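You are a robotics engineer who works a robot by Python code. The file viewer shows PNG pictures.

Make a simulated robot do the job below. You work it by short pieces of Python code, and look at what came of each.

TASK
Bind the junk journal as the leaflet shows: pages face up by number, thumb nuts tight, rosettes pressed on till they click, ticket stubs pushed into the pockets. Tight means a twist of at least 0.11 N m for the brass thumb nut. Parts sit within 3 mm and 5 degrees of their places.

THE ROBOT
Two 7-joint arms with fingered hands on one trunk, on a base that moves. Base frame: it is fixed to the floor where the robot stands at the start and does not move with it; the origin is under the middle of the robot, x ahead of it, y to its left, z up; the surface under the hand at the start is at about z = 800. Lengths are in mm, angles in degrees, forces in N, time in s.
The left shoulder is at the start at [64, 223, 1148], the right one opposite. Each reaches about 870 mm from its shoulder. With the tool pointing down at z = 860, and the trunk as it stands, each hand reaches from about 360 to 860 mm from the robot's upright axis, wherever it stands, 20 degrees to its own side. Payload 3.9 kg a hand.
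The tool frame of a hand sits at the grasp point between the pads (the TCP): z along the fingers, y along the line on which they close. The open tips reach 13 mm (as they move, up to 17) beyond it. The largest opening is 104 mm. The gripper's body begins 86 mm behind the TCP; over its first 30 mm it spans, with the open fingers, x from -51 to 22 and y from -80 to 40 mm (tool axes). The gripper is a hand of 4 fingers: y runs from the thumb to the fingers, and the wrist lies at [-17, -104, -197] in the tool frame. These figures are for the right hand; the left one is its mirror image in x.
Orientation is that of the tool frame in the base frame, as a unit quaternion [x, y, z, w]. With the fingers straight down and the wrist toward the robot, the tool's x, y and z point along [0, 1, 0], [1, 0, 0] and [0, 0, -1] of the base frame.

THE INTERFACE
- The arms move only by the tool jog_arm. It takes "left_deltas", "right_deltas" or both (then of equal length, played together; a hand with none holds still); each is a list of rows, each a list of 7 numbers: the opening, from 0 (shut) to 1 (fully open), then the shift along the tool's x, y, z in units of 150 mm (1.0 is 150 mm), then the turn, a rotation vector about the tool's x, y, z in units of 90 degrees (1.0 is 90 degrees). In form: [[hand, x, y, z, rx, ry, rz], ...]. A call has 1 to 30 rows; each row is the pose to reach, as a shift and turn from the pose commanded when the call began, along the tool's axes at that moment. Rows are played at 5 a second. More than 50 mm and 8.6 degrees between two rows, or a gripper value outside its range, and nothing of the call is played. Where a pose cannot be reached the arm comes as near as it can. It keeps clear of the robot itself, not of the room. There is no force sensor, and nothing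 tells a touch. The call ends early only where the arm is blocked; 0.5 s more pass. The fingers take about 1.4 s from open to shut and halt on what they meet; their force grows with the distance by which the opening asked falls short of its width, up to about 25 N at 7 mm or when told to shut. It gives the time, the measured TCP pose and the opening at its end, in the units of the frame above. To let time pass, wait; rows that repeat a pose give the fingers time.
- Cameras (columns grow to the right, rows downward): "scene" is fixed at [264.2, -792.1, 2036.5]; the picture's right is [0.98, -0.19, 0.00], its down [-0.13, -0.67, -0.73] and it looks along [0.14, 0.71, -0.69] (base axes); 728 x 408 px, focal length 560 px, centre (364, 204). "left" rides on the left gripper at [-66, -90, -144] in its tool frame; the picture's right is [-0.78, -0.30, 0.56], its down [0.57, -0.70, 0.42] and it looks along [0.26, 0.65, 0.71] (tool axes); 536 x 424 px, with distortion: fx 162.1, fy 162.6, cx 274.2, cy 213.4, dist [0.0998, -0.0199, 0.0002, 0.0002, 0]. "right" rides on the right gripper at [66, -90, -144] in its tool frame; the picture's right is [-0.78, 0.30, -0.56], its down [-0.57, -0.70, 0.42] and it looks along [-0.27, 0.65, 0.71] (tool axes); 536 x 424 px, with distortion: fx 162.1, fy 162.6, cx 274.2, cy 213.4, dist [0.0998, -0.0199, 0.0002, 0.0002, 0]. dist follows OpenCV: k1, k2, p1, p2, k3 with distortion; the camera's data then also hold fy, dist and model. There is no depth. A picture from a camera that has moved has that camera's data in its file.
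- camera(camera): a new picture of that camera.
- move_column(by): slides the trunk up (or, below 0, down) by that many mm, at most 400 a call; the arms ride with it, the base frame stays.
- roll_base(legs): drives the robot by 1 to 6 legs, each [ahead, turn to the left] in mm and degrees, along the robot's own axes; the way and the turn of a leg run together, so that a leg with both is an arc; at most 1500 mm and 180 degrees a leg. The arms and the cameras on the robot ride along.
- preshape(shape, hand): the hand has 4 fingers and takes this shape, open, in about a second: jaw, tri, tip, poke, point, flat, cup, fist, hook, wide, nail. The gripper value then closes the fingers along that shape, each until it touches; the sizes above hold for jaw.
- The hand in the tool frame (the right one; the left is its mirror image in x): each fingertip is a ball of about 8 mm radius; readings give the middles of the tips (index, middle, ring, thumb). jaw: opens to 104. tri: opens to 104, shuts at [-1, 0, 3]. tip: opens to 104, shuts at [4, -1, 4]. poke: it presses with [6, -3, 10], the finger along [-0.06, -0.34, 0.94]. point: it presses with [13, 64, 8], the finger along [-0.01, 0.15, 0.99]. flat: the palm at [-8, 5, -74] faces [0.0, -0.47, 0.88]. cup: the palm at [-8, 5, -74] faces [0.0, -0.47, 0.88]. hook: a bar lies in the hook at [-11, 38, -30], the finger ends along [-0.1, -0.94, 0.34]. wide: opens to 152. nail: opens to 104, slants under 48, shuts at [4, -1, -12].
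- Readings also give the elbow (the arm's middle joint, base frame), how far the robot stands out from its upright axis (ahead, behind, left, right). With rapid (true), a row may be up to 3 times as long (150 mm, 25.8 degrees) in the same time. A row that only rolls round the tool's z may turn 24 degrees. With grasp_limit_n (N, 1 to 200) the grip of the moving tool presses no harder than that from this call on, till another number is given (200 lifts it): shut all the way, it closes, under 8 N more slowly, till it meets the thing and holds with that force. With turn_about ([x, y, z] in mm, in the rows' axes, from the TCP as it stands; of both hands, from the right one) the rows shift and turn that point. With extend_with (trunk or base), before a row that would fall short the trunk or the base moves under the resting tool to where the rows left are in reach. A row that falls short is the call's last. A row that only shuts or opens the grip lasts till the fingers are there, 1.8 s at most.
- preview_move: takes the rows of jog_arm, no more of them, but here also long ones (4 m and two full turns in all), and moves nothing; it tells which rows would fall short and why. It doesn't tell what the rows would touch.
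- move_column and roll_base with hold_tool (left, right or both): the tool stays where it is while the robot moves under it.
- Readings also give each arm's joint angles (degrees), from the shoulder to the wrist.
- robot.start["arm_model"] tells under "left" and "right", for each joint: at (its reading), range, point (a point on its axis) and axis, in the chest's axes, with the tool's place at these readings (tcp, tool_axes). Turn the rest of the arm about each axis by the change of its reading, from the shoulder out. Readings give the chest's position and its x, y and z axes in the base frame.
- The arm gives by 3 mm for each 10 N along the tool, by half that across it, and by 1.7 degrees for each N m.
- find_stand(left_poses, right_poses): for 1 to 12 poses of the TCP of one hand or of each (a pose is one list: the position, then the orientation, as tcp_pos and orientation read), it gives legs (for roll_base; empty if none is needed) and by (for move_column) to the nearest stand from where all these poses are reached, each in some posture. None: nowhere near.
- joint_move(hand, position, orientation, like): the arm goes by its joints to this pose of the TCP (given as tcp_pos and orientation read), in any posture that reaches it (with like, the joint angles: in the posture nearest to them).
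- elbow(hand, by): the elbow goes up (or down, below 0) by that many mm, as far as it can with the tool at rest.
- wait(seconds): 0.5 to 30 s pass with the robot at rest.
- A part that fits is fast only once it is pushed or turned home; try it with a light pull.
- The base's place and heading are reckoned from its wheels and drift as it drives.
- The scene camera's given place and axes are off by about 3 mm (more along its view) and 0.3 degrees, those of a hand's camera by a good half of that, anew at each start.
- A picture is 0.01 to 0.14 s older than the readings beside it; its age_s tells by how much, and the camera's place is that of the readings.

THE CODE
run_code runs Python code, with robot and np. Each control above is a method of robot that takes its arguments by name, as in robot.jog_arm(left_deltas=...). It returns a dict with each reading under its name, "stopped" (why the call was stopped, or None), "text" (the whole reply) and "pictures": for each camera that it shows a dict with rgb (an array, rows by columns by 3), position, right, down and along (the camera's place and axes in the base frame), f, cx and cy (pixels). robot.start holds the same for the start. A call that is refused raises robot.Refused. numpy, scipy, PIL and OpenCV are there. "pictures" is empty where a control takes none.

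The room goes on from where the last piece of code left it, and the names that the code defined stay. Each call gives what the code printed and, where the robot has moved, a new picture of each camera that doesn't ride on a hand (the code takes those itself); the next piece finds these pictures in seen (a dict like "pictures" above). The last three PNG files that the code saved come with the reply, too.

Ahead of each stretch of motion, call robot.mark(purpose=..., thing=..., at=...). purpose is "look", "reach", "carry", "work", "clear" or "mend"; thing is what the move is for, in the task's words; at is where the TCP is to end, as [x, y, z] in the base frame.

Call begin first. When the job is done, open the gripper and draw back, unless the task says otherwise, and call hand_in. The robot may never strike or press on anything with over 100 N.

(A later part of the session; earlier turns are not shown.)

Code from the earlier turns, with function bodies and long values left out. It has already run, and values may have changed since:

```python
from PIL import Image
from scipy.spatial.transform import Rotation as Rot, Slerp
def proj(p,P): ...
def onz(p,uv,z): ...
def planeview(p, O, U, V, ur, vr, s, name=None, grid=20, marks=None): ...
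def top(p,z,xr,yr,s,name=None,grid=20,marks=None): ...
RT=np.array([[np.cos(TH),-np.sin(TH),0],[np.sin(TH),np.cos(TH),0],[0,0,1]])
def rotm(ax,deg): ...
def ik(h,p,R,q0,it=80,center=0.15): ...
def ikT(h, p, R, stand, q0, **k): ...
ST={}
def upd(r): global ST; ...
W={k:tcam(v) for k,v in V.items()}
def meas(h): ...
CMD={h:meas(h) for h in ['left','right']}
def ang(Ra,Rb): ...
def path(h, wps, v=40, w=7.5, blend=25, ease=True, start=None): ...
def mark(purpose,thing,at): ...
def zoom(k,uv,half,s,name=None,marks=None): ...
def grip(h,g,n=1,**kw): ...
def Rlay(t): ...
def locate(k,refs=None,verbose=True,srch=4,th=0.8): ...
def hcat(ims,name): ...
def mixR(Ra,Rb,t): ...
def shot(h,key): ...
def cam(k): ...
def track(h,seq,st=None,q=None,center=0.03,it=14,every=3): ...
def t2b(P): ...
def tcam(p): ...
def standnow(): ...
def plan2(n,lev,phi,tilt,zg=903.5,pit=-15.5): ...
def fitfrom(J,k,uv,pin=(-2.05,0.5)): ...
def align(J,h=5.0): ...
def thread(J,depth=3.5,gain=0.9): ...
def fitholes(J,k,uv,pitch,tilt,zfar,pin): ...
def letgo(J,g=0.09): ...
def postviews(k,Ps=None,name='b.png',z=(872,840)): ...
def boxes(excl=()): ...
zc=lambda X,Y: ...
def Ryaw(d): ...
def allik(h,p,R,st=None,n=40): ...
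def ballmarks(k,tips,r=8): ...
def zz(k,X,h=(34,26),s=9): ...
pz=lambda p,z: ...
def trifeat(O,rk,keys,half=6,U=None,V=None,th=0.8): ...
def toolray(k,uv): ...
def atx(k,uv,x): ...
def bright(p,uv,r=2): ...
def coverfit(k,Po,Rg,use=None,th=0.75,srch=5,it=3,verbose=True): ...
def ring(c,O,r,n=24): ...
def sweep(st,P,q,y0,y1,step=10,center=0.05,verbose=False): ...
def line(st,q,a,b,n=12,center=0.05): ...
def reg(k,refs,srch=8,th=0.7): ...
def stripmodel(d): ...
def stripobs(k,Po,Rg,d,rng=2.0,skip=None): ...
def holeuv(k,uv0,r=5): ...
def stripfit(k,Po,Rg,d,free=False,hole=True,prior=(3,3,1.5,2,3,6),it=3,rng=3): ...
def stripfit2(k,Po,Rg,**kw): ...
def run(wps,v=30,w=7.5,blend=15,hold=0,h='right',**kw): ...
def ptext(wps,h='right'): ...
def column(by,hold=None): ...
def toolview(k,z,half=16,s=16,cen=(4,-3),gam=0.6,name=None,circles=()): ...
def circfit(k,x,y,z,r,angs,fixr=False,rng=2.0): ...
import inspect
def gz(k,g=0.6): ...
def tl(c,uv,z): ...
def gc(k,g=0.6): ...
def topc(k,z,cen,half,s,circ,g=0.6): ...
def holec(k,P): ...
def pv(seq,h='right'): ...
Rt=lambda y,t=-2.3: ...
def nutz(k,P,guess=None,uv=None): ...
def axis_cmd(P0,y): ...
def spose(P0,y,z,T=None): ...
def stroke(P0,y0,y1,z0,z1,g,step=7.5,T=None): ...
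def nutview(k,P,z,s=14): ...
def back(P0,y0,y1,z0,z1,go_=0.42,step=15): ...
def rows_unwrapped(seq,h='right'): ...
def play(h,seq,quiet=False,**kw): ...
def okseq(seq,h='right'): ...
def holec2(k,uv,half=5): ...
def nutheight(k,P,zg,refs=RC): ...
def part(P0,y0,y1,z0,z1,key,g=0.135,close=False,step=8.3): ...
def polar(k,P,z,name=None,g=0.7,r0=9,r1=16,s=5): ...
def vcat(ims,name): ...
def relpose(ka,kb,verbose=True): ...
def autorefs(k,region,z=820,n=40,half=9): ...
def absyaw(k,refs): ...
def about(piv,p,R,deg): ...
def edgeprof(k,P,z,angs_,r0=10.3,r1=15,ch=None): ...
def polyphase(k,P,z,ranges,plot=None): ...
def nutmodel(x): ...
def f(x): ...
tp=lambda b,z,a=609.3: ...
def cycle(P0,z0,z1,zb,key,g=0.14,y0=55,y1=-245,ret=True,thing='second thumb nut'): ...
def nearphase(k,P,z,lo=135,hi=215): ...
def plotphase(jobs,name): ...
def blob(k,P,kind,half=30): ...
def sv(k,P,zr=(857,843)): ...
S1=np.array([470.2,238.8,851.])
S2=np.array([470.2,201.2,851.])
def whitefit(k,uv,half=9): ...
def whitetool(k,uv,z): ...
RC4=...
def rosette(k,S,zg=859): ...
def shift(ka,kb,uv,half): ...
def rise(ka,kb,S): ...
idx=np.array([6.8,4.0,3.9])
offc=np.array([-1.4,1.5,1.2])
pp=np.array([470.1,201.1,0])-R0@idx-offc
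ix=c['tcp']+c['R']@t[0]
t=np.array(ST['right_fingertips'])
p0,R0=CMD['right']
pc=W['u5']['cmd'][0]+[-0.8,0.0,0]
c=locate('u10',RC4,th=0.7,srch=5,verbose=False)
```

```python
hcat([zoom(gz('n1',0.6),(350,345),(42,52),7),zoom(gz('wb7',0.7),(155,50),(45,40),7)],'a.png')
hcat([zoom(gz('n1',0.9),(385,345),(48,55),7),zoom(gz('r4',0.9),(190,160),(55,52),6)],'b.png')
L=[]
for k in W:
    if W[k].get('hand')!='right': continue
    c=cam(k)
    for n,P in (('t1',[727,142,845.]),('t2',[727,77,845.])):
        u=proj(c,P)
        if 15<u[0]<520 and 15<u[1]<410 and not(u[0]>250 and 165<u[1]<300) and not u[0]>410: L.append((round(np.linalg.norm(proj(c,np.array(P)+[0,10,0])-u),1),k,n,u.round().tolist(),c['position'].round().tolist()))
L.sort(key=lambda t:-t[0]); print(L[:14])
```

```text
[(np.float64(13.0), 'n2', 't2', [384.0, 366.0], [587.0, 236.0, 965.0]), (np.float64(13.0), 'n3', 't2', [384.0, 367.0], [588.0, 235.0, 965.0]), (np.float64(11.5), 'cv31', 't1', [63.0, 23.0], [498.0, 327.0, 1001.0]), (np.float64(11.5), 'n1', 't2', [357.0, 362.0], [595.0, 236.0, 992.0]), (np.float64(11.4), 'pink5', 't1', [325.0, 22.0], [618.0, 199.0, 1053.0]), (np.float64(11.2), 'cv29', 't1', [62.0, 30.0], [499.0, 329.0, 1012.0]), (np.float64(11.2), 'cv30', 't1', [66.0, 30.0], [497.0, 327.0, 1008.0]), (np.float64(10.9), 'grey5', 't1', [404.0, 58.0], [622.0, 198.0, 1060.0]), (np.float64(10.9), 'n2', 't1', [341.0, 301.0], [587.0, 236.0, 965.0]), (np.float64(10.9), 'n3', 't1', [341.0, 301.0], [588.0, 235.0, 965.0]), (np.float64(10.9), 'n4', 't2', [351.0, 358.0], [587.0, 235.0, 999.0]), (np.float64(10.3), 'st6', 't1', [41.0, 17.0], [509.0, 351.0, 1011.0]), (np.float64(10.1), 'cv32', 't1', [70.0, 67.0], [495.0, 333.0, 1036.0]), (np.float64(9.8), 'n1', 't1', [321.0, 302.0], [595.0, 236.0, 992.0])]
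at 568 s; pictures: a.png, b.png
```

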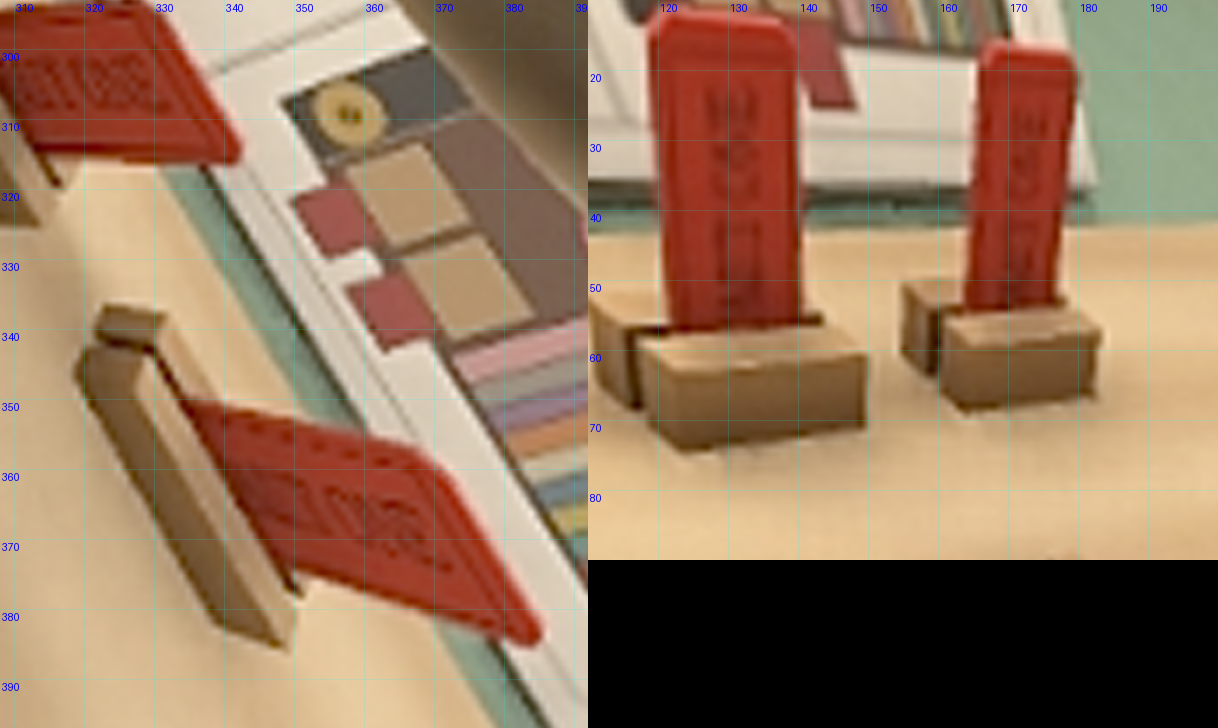

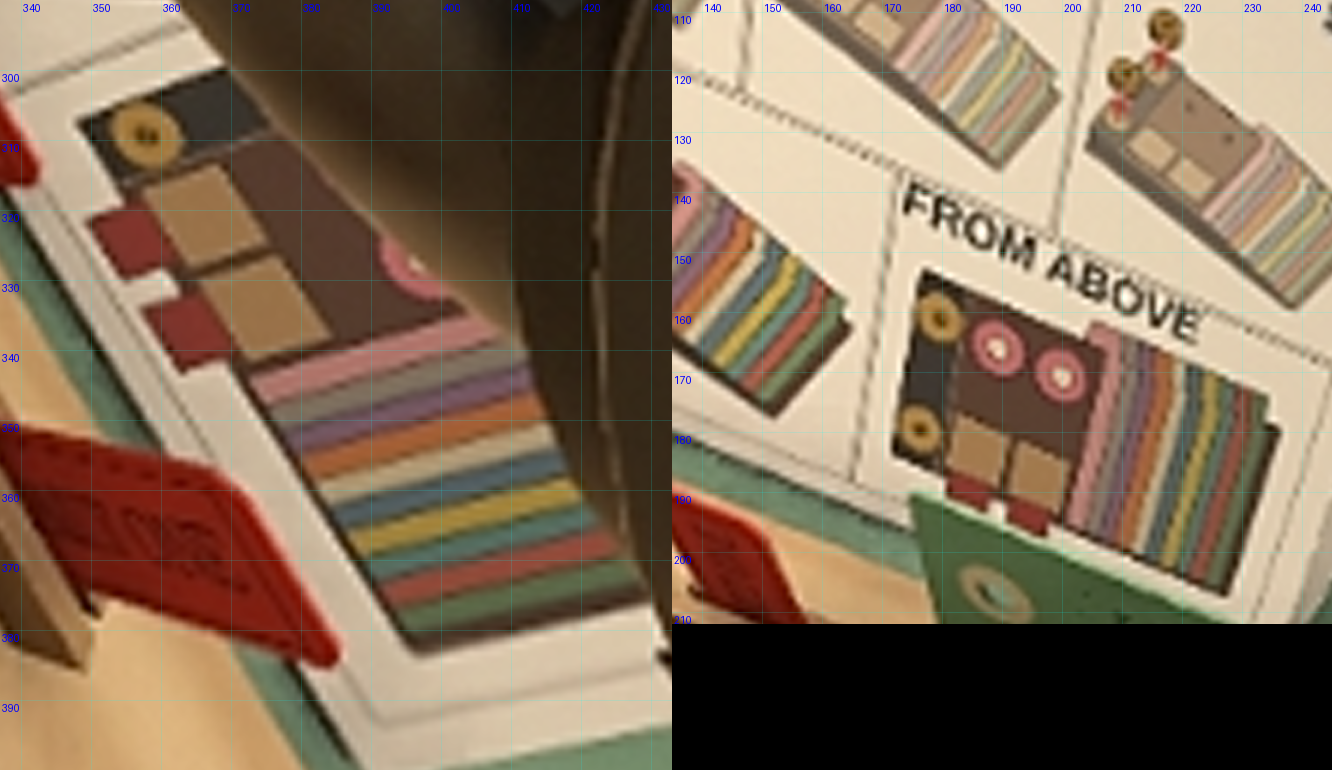

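```python
hcat([planeview(gc(k,0.6),[725,0,0],[0,1,0],[0,0,1],(170,50),(875,805),5,None,10) for k in ('n2','n4')],'a.png')
c=gc('u7',0.6); O=c['tcp']+c['R']@np.array([9,0,0.])
planeview(c,O,c['R'][:,1],c['R'][:,2],(-40,90),(-110,25),7,'b.png',10)
hcat([top(gc(k,0.8),z,(370,435),(175,262),6,None,5) for k,z in (('m15',847),('m20',851.5))],'c.png')
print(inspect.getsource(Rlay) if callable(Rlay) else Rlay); print(cam('m20')['position'],cam('m15')['position'])
print({k:v for k,v in ST.items() if 'stands' in k or 'trunk' in k or 'robot x' in k})
```

```text
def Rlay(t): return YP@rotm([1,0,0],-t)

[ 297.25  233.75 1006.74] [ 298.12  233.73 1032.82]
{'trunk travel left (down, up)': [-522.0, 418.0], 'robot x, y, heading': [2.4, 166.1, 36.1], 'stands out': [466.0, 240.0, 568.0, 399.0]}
at 568 s; pictures: a.png, b.png, c.png
```

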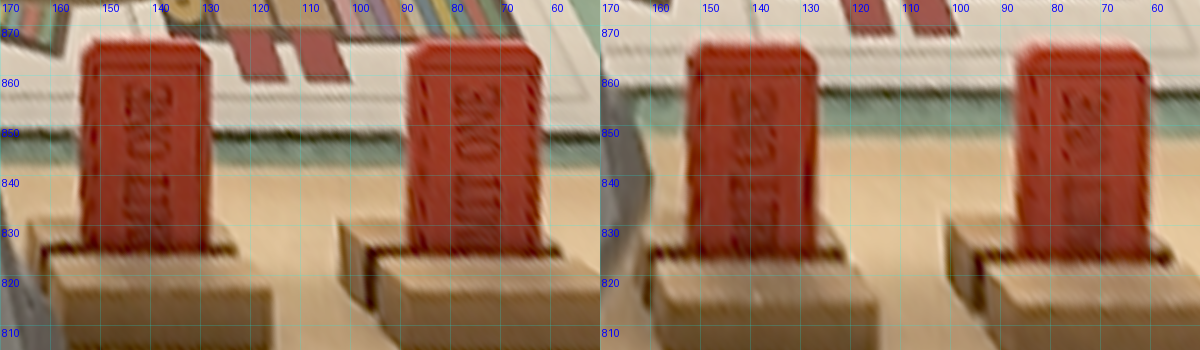

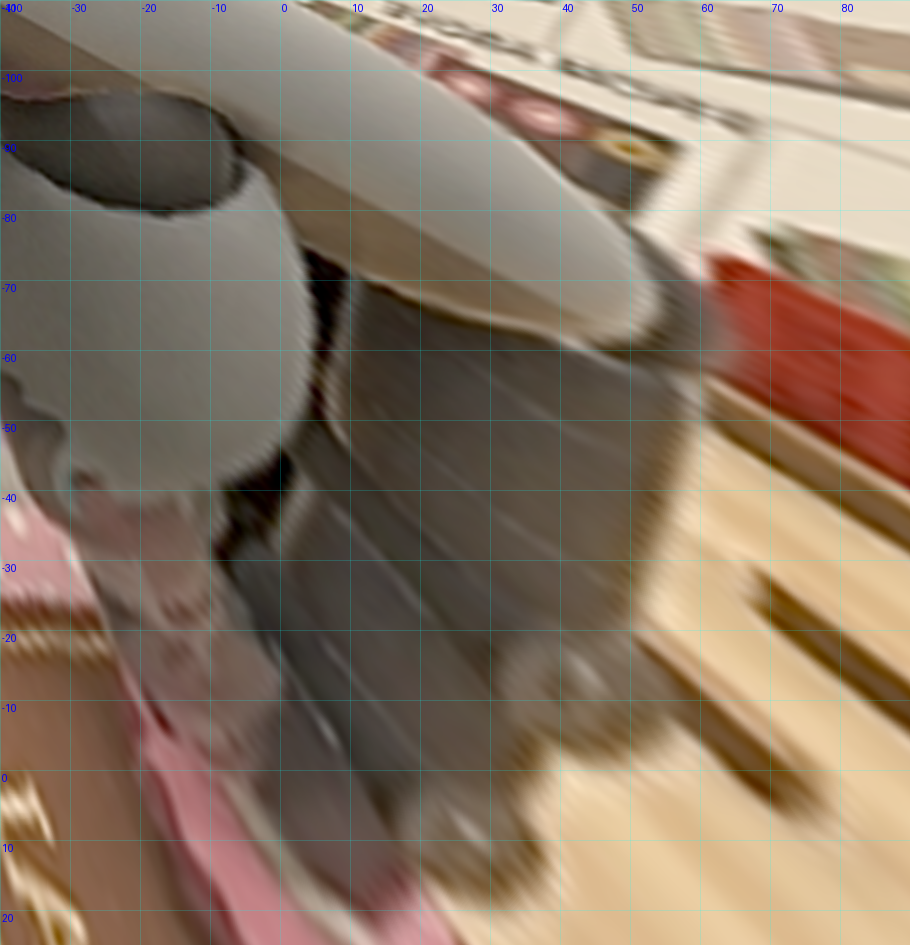

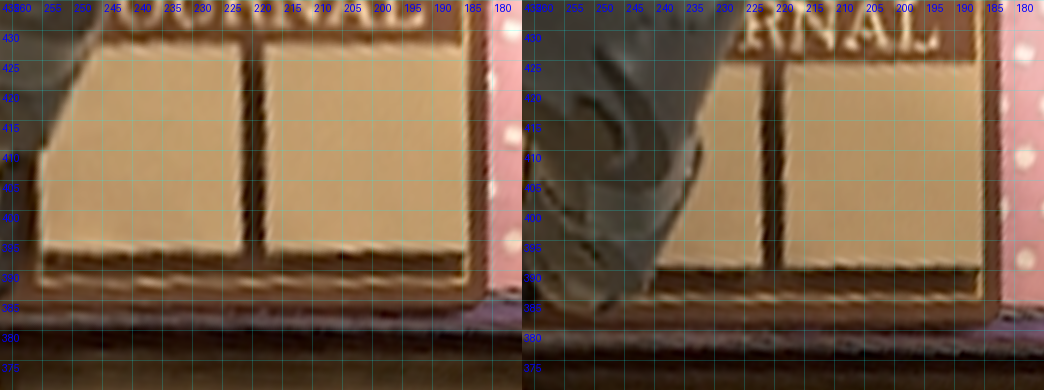

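```python
def Rins(phi,pitch=0):
    f=np.radians(phi); return rotm([0,1,0],pitch)@np.array([[np.sin(f),-np.cos(f),0],[0,0,-1],[np.cos(f),np.sin(f),0]]).T
def Rpick(phi):
    f=np.radians(phi); return np.array([[0,np.cos(f),-np.sin(f)],[1,0,0],[0,-np.sin(f),-np.cos(f)]]).T
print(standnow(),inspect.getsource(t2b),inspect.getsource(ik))
def bpose(p,R): return list(map(float,t2b(np.array(p,float))))+list(map(float,Rot.from_matrix(RT@R).as_quat()))
for phi in (0,15,30):
    poses=[bpose([726,141,862],Rpick(phi)),bpose([726,76,862],Rpick(phi)),bpose([726,76,915],Rpick(phi)),bpose([368,239,850],Rins(phi,3)),bpose([368,201,850],Rins(phi,3)),bpose([335,239,858],Rins(phi,8)),bpose([335,201,858],Rins(phi,8))]
    r=robot.find_stand(right_poses=poses); print(phi,r['text'][:300])
    print('  here:',[(round(o[0]),o[1].round().tolist()) for o in allik('right',[345,220,852],Rins(phi,5),n=14)])
```

```text
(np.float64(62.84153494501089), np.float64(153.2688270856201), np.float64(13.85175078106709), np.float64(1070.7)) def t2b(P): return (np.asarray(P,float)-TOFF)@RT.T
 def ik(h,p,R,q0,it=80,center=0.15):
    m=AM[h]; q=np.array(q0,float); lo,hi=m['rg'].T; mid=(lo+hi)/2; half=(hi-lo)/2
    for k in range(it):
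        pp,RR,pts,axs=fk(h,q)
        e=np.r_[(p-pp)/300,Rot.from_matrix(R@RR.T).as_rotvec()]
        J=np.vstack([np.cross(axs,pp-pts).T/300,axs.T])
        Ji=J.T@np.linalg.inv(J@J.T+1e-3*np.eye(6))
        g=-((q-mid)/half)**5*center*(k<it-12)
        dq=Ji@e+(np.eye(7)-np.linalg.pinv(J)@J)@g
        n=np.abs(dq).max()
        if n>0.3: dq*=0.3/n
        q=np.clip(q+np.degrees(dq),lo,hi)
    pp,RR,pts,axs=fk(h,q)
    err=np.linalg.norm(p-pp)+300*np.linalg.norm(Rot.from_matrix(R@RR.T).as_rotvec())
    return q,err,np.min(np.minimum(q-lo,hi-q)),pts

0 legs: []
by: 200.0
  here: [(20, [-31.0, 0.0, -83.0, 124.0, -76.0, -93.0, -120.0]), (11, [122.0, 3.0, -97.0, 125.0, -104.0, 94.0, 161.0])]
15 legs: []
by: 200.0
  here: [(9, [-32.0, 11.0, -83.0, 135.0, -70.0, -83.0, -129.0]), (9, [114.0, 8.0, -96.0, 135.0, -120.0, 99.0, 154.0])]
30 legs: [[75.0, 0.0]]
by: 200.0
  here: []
at 568 s; pictures: scene
```

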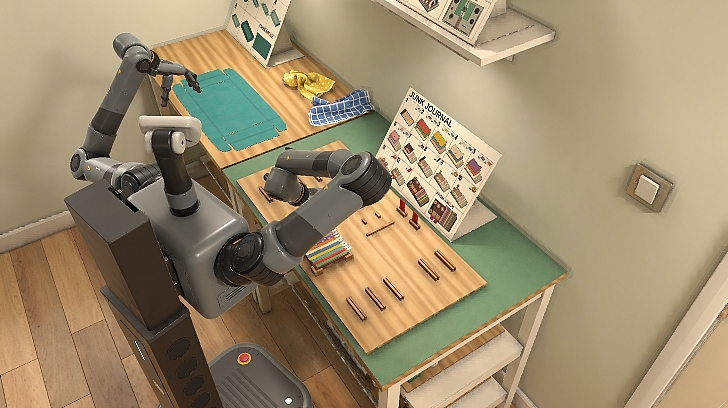

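```python
s0=standnow(); q0=np.array(ST['right_joint angles'])
def stand(d,dh,z): h=np.radians(s0[2]); return (s0[0]-d*np.cos(h),s0[1]-d*np.sin(h),s0[2]+dh,z)
def tplan(phi,tb,pb,via):
    Rp_=Rpick(phi); Ri=Rins(phi,8)
    st=(np.array([726,tb,905.]),Rp_,0.3)
    Rv={'A':Rins(70,35),'B':Rins(-70,35)}[via]
    Rm=mixR(Rp_,Rv,0.5)
    w=[(np.array([726,tb,860.]),Rp_,0.3),(np.array([722,tb,905.]),Rp_,0),(np.array([600,170,950.]),Rm,0),(np.array([470,200,950.]),Rv,0),(np.array([340,pb,900.]),Ri,0),(np.array([338,pb,856.]),Ri,0),(np.array([370,pb,850.]),Rins(phi,2),0)]
    return st,path('right',w,45,10,20,start=st)
res=[]
for d in (0,100,200):
  for z in (1070,1170,1270):
    for phi in (0,20):
      for via in 'AB':
        S_=stand(d,0,z); st,seq=tplan(phi,141,239,via)
        p0,R0=CMD['right']; h=np.radians(s0[2]); pc_=p0-d*np.array([np.cos(h),np.sin(h),0])+[0,0,z-s0[3]]
        pre=path('right',[st],60,10,0,start=(pc_,R0,0.3))
        m,e,q=track('right',pre+seq,S_,q0.copy(),every=0,it=4)
        res.append((d,z,phi,via,round(m),round(e),q.round().tolist()))
for r_ in res:
    if r_[5]<5: print(r_)
print(len(res))
```

```text
(100, 1070, 0, 'A', 7, 0, [112.0, 17.0, -102.0, 116.0, -119.0, 91.0, 140.0])
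(100, 1070, 20, 'A', 4, 0, [102.0, 31.0, -98.0, 131.0, -140.0, 89.0, 125.0])
(100, 1170, 0, 'A', 10, 0, [84.0, 14.0, -101.0, 109.0, -145.0, 101.0, 133.0])
(100, 1170, 20, 'A', 0, 1, [74.0, 29.0, -98.0, 124.0, -164.0, 93.0, 115.0])
36
at 568 s; pictures: none, as the robot has not moved
```

```python
import time
def tr2(seq,S_,q,center=0.12):
    worst=1e9;we=0;jm=0;Q=[]
    for s in seq:
        qn,e,mg,pts=ikT('right',s[0],s[1],S_,q,it=18,center=center); worst=min(worst,mg); we=max(we,e); Q.append(qn); q=qn
        if e>20: break
    return worst,we,np.array(Q),pts
t0=time.time(); res=[]
for d in (80,130,180):
  for dh in (-14,0,12):
    for z in (1070,1150):
      for phi in (0,15):
        S_=stand(d,dh,z); st,seq=tplan(phi,76,201,'A')
        q,e,mg,pts=ikT('right',st[0],st[1],S_,np.array([100,57,-104,87,-94,45,-110.]),it=60,center=0.12)
        if e>1: continue
        m,e,Q,pts=tr2(seq[::2]+[seq[-1]],S_,q)
        if e<1: res.append((round(m),d,dh,z,phi,Q[0].round().tolist(),Q[-1].round().tolist()))
res.sort(key=lambda r:-r[0])
for r_ in res[:16]: print(r_)
print(time.time()-t0)
```

```text
(19, 130, -14, 1070, 0, [92.0, 23.0, -88.0, 28.0, -91.0, 53.0, -153.0], [109.0, 15.0, -98.0, 112.0, -127.0, 87.0, 128.0])
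(19, 130, -14, 1150, 0, [86.0, 18.0, -89.0, 22.0, -92.0, 46.0, -153.0], [93.0, 10.0, -101.0, 106.0, -142.0, 90.0, 127.0])
(19, 180, 0, 1150, 0, [81.0, 35.0, -89.0, 27.0, -92.0, 46.0, -152.0], [87.0, 27.0, -100.0, 109.0, -145.0, 92.0, 126.0])
(18, 180, 0, 1070, 0, [88.0, 40.0, -88.0, 32.0, -91.0, 53.0, -152.0], [101.0, 31.0, -99.0, 115.0, -131.0, 90.0, 126.0])
(12, 80, -14, 1150, 0, [89.0, 34.0, -95.0, 51.0, -100.0, 46.0, -134.0], [95.0, 6.0, -102.0, 111.0, -140.0, 96.0, 134.0])
(11, 80, -14, 1070, 0, [95.0, 38.0, -92.0, 54.0, -96.0, 53.0, -137.0], [114.0, 10.0, -99.0, 117.0, -123.0, 89.0, 137.0])
(10, 130, 0, 1150, 0, [84.0, 50.0, -94.0, 54.0, -100.0, 46.0, -135.0], [88.0, 23.0, -102.0, 115.0, -143.0, 97.0, 133.0])
(9, 130, 0, 1070, 0, [90.0, 54.0, -92.0, 56.0, -97.0, 53.0, -138.0], [105.0, 27.0, -101.0, 121.0, -127.0, 94.0, 135.0])
(9, 180, 12, 1150, 0, [78.0, 62.0, -91.0, 50.0, -97.0, 45.0, -140.0], [80.0, 41.0, -99.0, 119.0, -147.0, 98.0, 129.0])
(8, 80, -14, 1070, 15, [99.0, 29.0, -98.0, 48.0, -101.0, 61.0, -138.0], [107.0, 20.0, -98.0, 128.0, -138.0, 86.0, 126.0])
(8, 80, -14, 1150, 15, [93.0, 25.0, -100.0, 45.0, -105.0, 56.0, -135.0], [88.0, 17.0, -102.0, 123.0, -155.0, 91.0, 121.0])
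(8, 180, 12, 1070, 0, [85.0, 66.0, -90.0, 53.0, -95.0, 52.0, -143.0], [93.0, 46.0, -97.0, 125.0, -135.0, 98.0, 128.0])
(6, 130, 0, 1150, 15, [89.0, 41.0, -99.0, 48.0, -106.0, 56.0, -134.0], [81.0, 34.0, -100.0, 126.0, -158.0, 92.0, 119.0])
(4, 130, 0, 1070, 15, [95.0, 45.0, -98.0, 51.0, -103.0, 62.0, -138.0], [97.0, 38.0, -98.0, 132.0, -141.0, 90.0, 122.0])
(2, 80, 0, 1150, 0, [86.0, 59.0, -96.0, 71.0, -107.0, 47.0, -123.0], [89.0, 18.0, -103.0, 119.0, -141.0, 103.0, 140.0])
(2, 180, 12, 1070, 15, [90.0, 58.0, -97.0, 49.0, -103.0, 61.0, -142.0], [83.0, 58.0, -90.0, 136.0, -147.0, 91.0, 113.0])
9.401426076889038
at 568 s; pictures: none, as the robot has not moved
```

```python
def asif(seq,d):
    h=np.radians(s0[2]); sh=d*np.array([np.cos(h),np.sin(h),0]); return [(p+sh,R,g) for p,R,g in seq]
def pv2(seq,h='right'):
    idx=np.unique(np.linspace(0,len(seq)-1,min(len(seq),30)).round().astype(int))
    return robot.preview_move(**{h+'_deltas':rows_unwrapped([seq[i] for i in idx],h)})['text'].split('\nright fingertips')[0][:330]
for d in (130,160,180):
    for tb,pb in ((141,239),(76,201)):
        st,seq=tplan(0,tb,pb,'A')
        full=[(np.array([600,tb+20,910.]),Rpick(0),0.3),st]+seq
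        print(d,tb,pv2(asif(full,d)))
print(rows_unwrapped(asif(full,160)[::3])[-6:])
```

```text
130 141 every row is in reach
130 76 every row is in reach
160 141 every row is in reach
160 76 every row is in reach
180 141 every row is in reach
180 76 every row is in reach
[[0.0, 0.09553178045434665, 1.703804607531277, -0.3719228898716656, 0.5628490203815097, 0.3881424113247778, 0.7836241248028011], [0.0, 0.17582662156218462, 1.356140601701197, -0.3858865187923556, 0.7350765722393039, 0.5146375965155351, 1.0390063656884345], [0.0, 0.2483639690712242, 0.9955898958690119, -0.3821376771332969, 0.8519147710443294, 0.668042603499648, 1.2950260470887218], [0.0, 0.25108682603344834, 0.6413151761572241, -0.26202650274532135, 0.5379667846248324, 0.9492123452082596, 1.4496157988903742], [0.0, 0.2537719531170958, 0.28714191682541074, -0.14188697133357325, 0.15057107311144466, 1.2031399398190403, 1.528918497592659], [0.0, 0.25470454351035665, 0.3505931232568717, 0.24093069209518547, 0.0, 1.3601626911319638, 1.4662733216057147]]
at 568 s; pictures: scene
```

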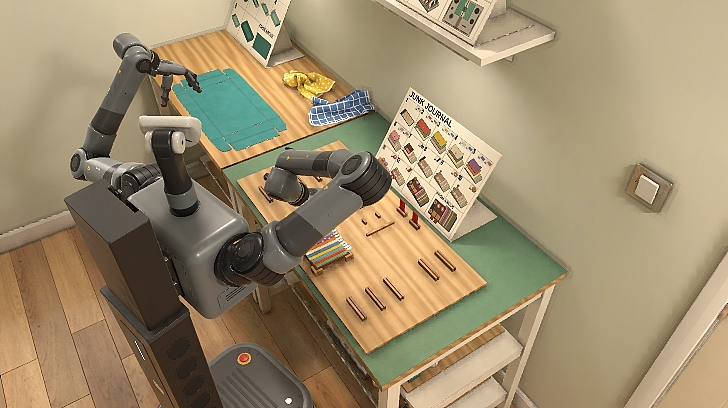

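```python
p0,R0=CMD['right']; h=np.radians(s0[2]); dv=-160*np.array([np.cos(h),np.sin(h),0])
mark('reach','ticket stub',p0+dv)
b4={hh:meas(hh) for hh in CMD}; sA=standnow()
r=upd(robot.roll_base(legs=[[-160,0]])); sB=standnow(); print(np.round(sA,2),np.round(sB,2),ST['robot x, y, heading'])
Rz=rotm([0,0,1],sB[2]-sA[2]); m=meas('right')
pn=Rz@(p0-[sA[0],sA[1],0])+[sB[0],sB[1],0]; print('carried',pn,'meas',m[0],'before err',b4['right'][0]-p0)
CMD['right']=((pn+m[0]-np.array([-0.7,1.4,0.9]))/2,Rz@R0); print(CMD['right'][0],ang(CMD['right'][1],m[1]))
shot('right','t0'); Image.fromarray(W['t0']['rgb'].astype(np.uint8)).resize((1072,848),Image.BICUBIC).save('a.png')
top(gc('t0',0.8),847,(360,520),(160,310),6,'b.png',10,marks=[(405.8,272.7),(384.5,221),(434,243)])
```

```text
[  62.84  153.27   13.85 1070.7 ] [ -91.66  114.92   13.8  1070.1 ] [-130.0, 69.1, 36.0]
carried [316.89 162.4  884.  ] meas [313.83 163.61 884.2 ] before err [-2.16  0.83  1.4 ]
[315.71 162.31 883.65] 0.14296666153479787
at 570 s; pictures: scene, a.png, b.png
```

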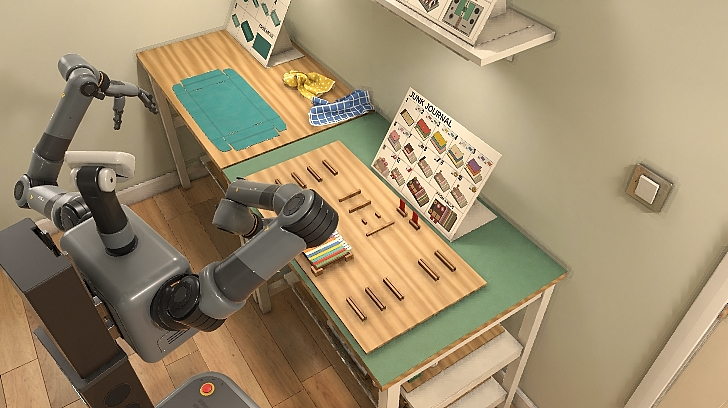

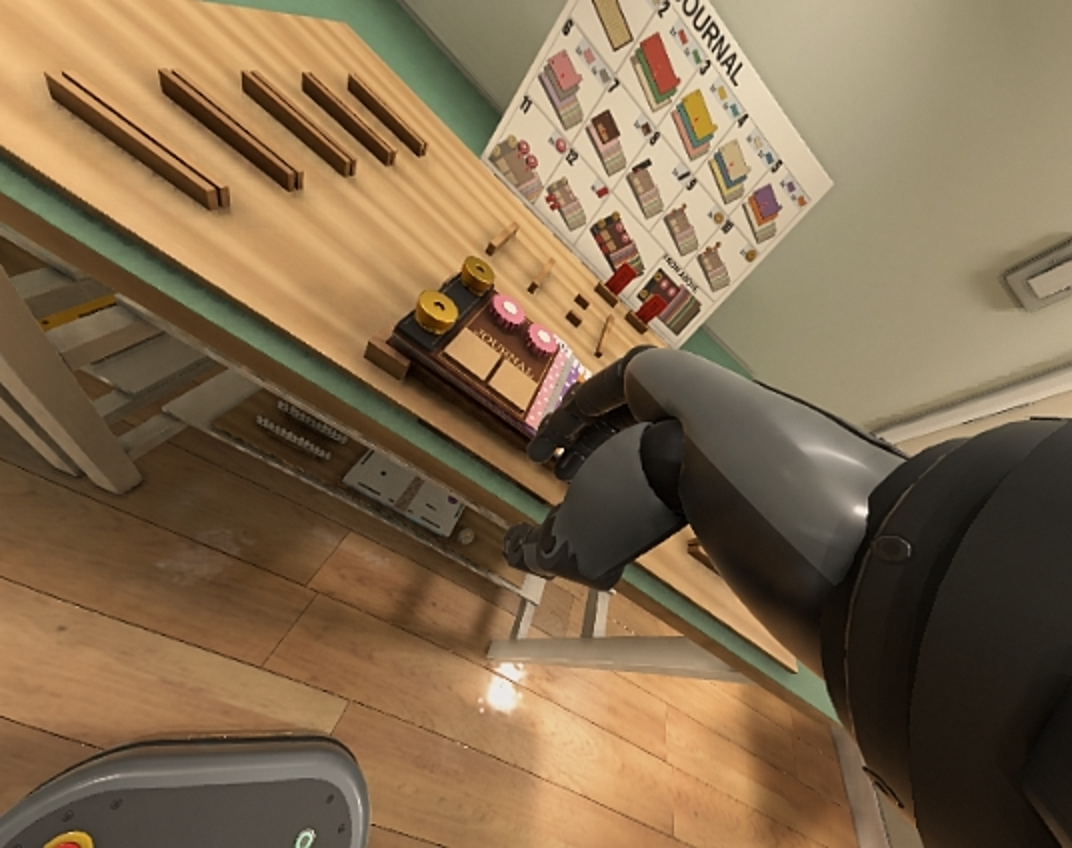

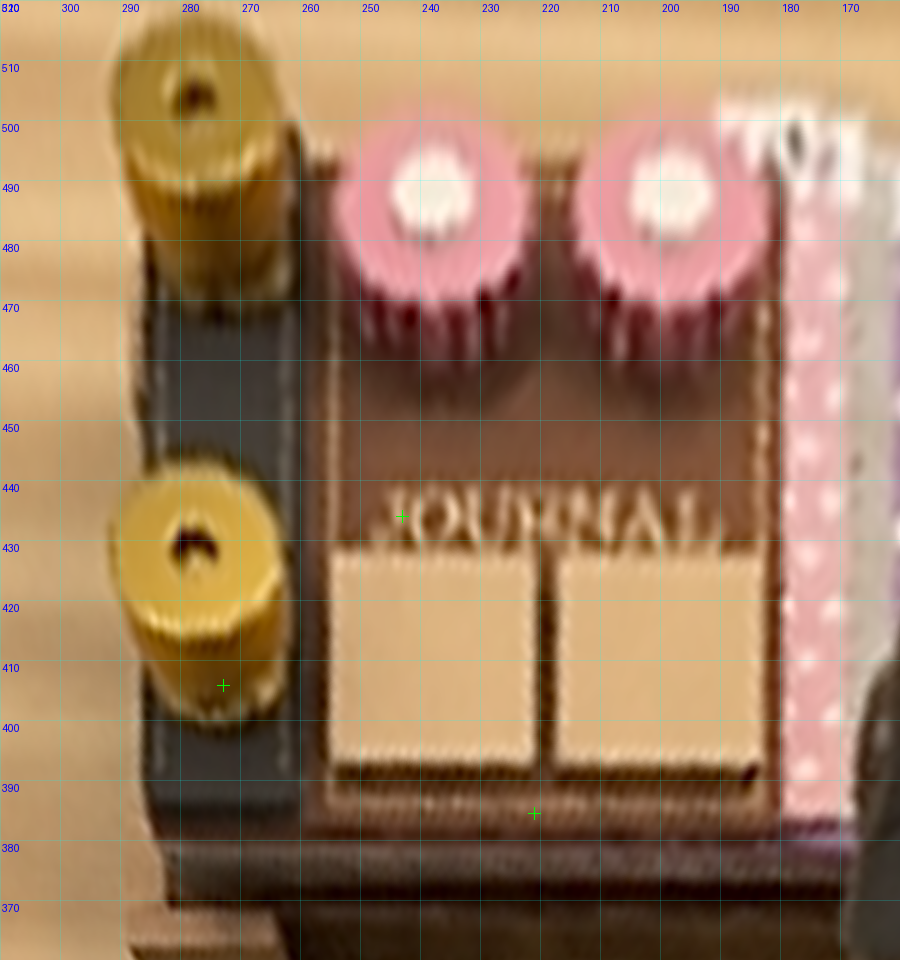

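```python
RK=[('nA','u10',np.array([471.8,272.7,866.3]),9),('nB','u10',np.array([405.8,272.7,866.3]),9),('r1','u10',np.array([470.2,238.8,859.3]),9),('r2','u4',np.array([470.2,238.8,859.3]),9),('pk','u10',np.array([425,221,851.5]),5),('pkc','u10',np.array([424,186,851.5]),4),('U','u10',np.array([436,222,847.]),6)]
c=locate('t0',RK,th=0.6,srch=6); print(c['tcp'],c['tcp']-CMD['right'][0])
print(onz(c,whitefit('t0',proj(c,pz(S2,859.3)),5)[0],859.3))
vcat([planeview(gc(k,0.55),[390.3,0,0],[0,1,0],[0,0,1],(265,175),(858,836),12,None,5) for k in ('t0','m15','m17')],'a.png')
top(gc('u10',0.8),851.5,(375,440),(175,265),11,'b.png',5)
```

```text
locate [ 1.36  0.65  0.22  0.03 -0.02  0.1 ] {'nA': (0.05, -0.18), 'nB': (0.3, 0.01), 'r1': (-0.13, 0.29), 'r2': (-0.54, 0.02), 'pk': (0.21, -0.36), 'pkc': (-0.44, -0.38), 'U': (-0.04, 0.12)}
[315.6  164.27 884.69] [-0.11  1.97  1.04]
[471.36 201.39 859.3 ]
at 570 s; pictures: a.png, b.png
```

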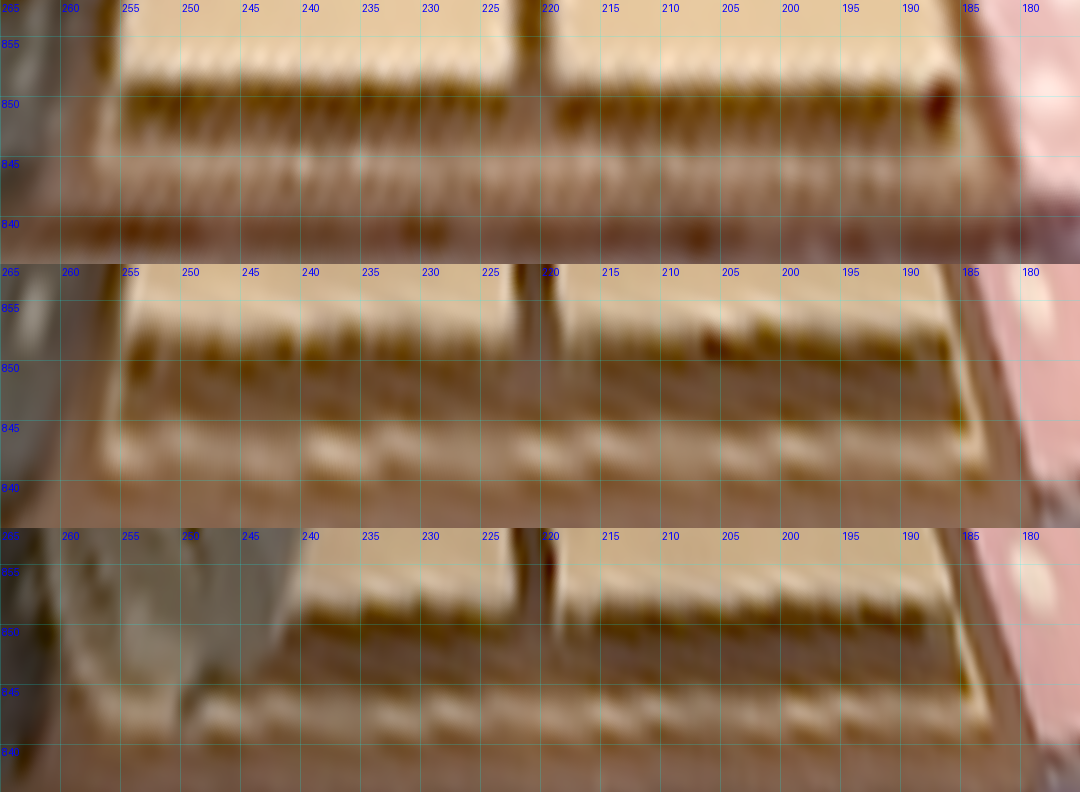

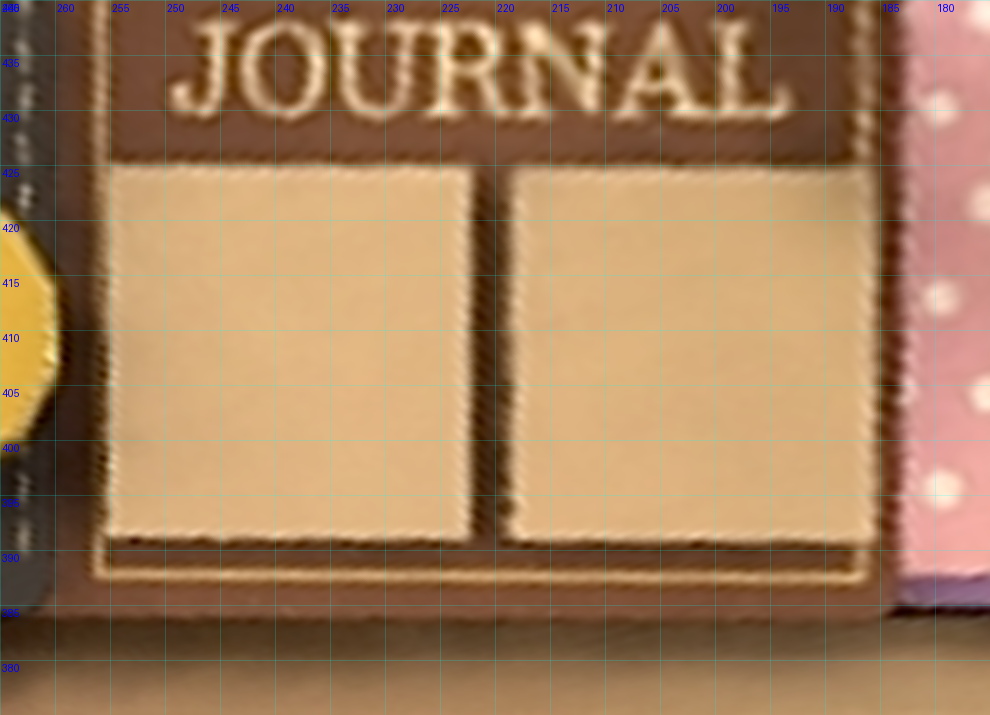

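```python
Rp0=Rpick(0); T1=np.array([726.0,141,866]); T2=np.array([726.0,76,866])
pt=np.array([T1[0]+0.3,T1[1]+2-1.5,888.])
mark('reach','ticket stub',pz(pt,860))
p0,R0=CMD['right']
run([(np.array([420,158,897.]),Rp0,0.3),(pz(pt,903)+[-25,0,0],Rp0,0.2),(pt,Rp0,0.2)],v=40,blend=25,hold=1)
shot('right','t1'); print(ST['right_fingertips']); c=cam('t1'); print(c['tcp'])
Image.fromarray(W['t1']['rgb'].astype(np.uint8)).resize((1072,848),Image.BICUBIC).save('a.png')
zoom(gz('t1',0.6),(262,262),(34,34),14,'b.png')
```

```text
right tcp [724.12 142.03 890.2 ] meas-cmd [-2.18  0.53  2.2 ] rot [ 0.16 -0.03 -0.03] gap 20.9 q [  94.   35.  -98.   33.  -86.   53. -144.] chest z 1070.2 t 573.4
[[8.4, 18.1, 4.3], [-10.5, 18.3, 3.5], [-29.4, -6.8, -53.8], [-0.2, -18.9, 4.0]]
[724.66 142.07 890.32]
at 573 s; pictures: scene, a.png, b.png
```

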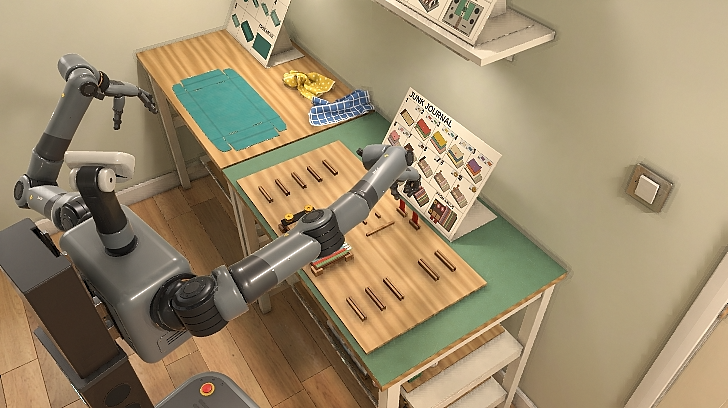

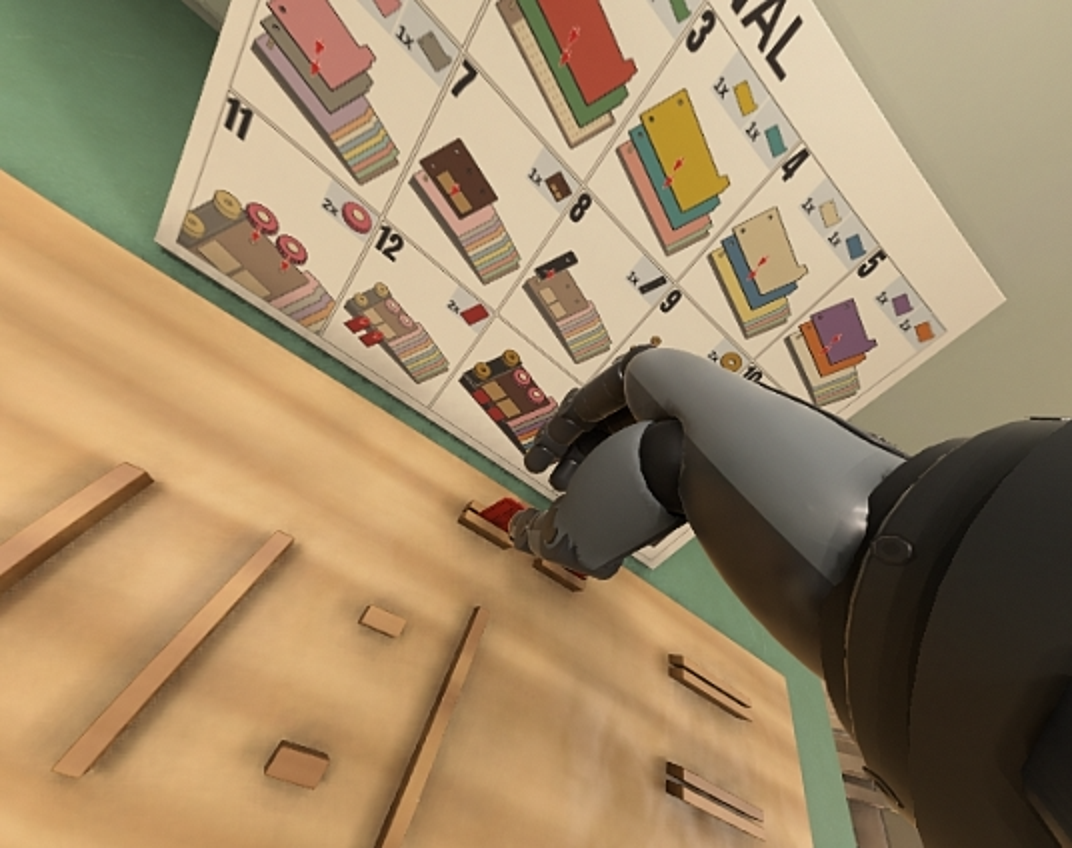

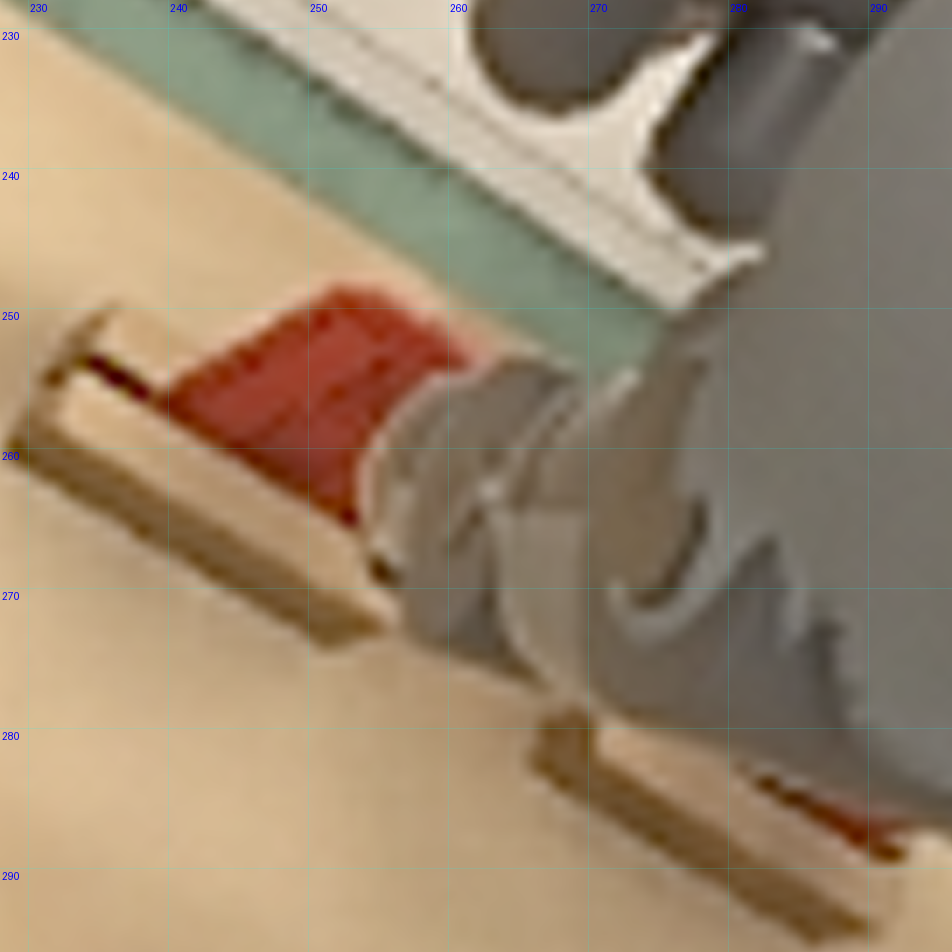

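```python
c=cam('t1')
hcat([top(gc(k,0.7),z,(700,750),(110,175),8,None,5) for k,z in (('t1',824),('n1',824))],'a.png')
hcat([planeview(gc(k,0.6),[a,0,0],[0,1,0],[0,0,1],(165,115),(875,815),7,None,5) for k,a in (('t1',724),('n1',724),('n2',724))],'b.png')
hcat([top(gc(k,0.7),812,(570,745),(100,250),3.4,None,10) for k in ('t1','n1')],'c.png')
```

```text
at 573 s; pictures: a.png, b.png, c.png
```

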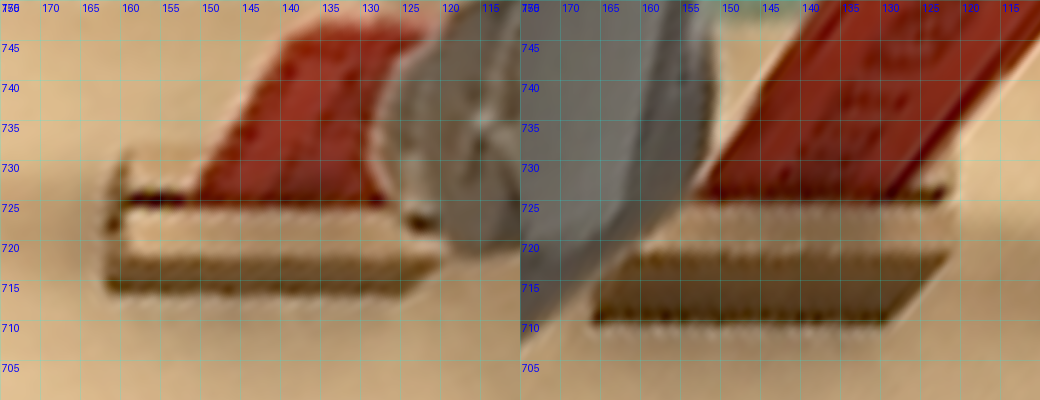

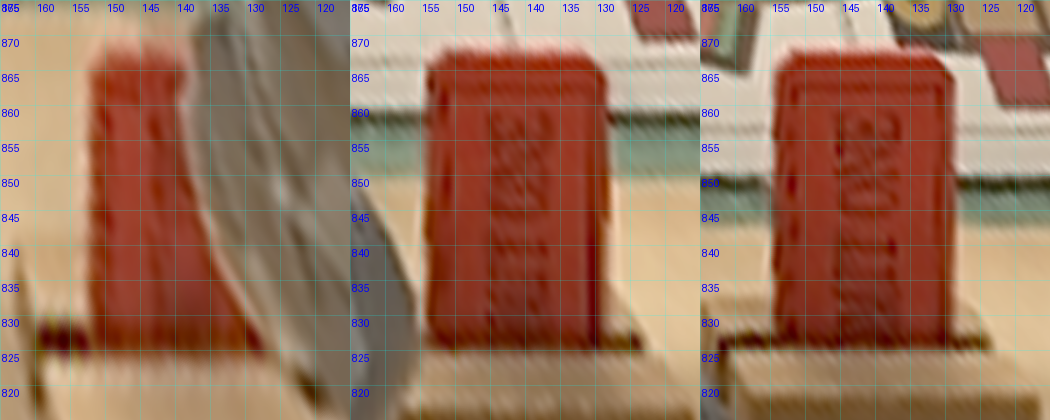

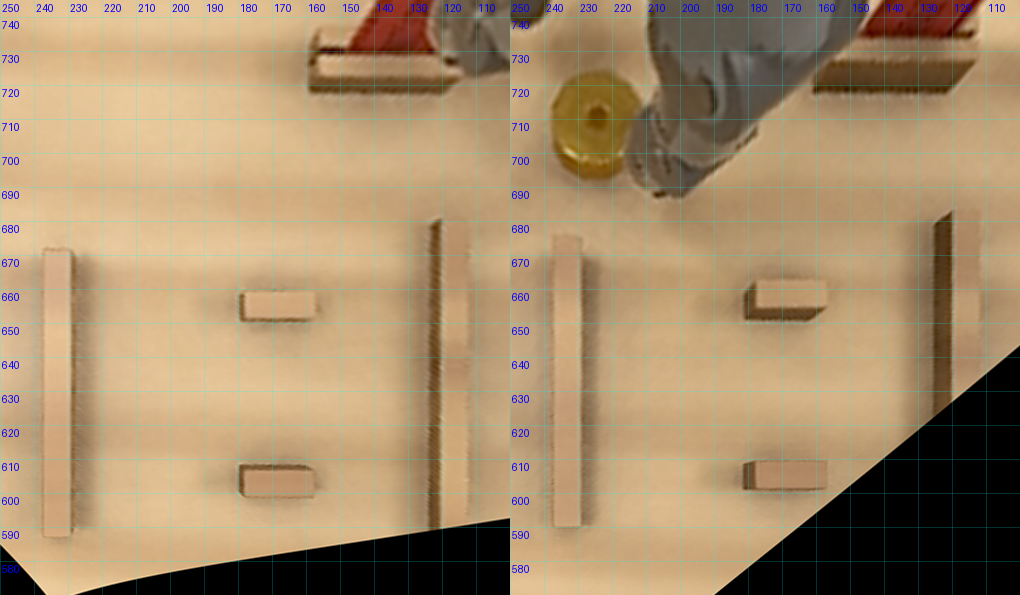

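```python
pg=np.array([727.2,140.6,859.6])
play('right',[(pz(pg,z),Rp0,0.2) for z in (880,870,863,859.6)]+[(pg,Rp0,0.2)])
shot('right','t2')
grip('right',0.0)
shot('right','t3'); c=cam('t3'); print(c['tcp'])
hcat([zoom(gz(k,0.6),(262,255),(26,26),10) for k in ('t2','t3')],'a.png')
hcat([planeview(gc(k,0.6),[724.3,0,0],[0,1,0],[0,0,1],(165,115),(875,815),8,None,5) for k in ('t2','t3')],'b.png')
```

```text
right tcp [724.98 142.   860.8 ] meas-cmd [-2.22  1.4   1.2 ] rot [ 0.25  0.03 -0.03] gap 20.9 q [  92.   34.  -98.   32.  -87.   51. -144.] chest z 1070.2 t 574.6
right tcp [725.05 142.19 861.2 ] meas-cmd [-2.15  1.59  1.6 ] rot [ 0.25  0.03 -0.03] gap 0.1 q [  92.   34.  -98.   32.  -87.   51. -144.] chest z 1070.2 t 575.9
[[6.9, 5.4, 3.6], [-10.7, 4.9, 2.3], [-30.2, -7.2, -54.9], [-0.2, -7.0, 3.0]]
[725.07 141.75 860.49]
at 576 s; pictures: scene, a.png, b.png
```

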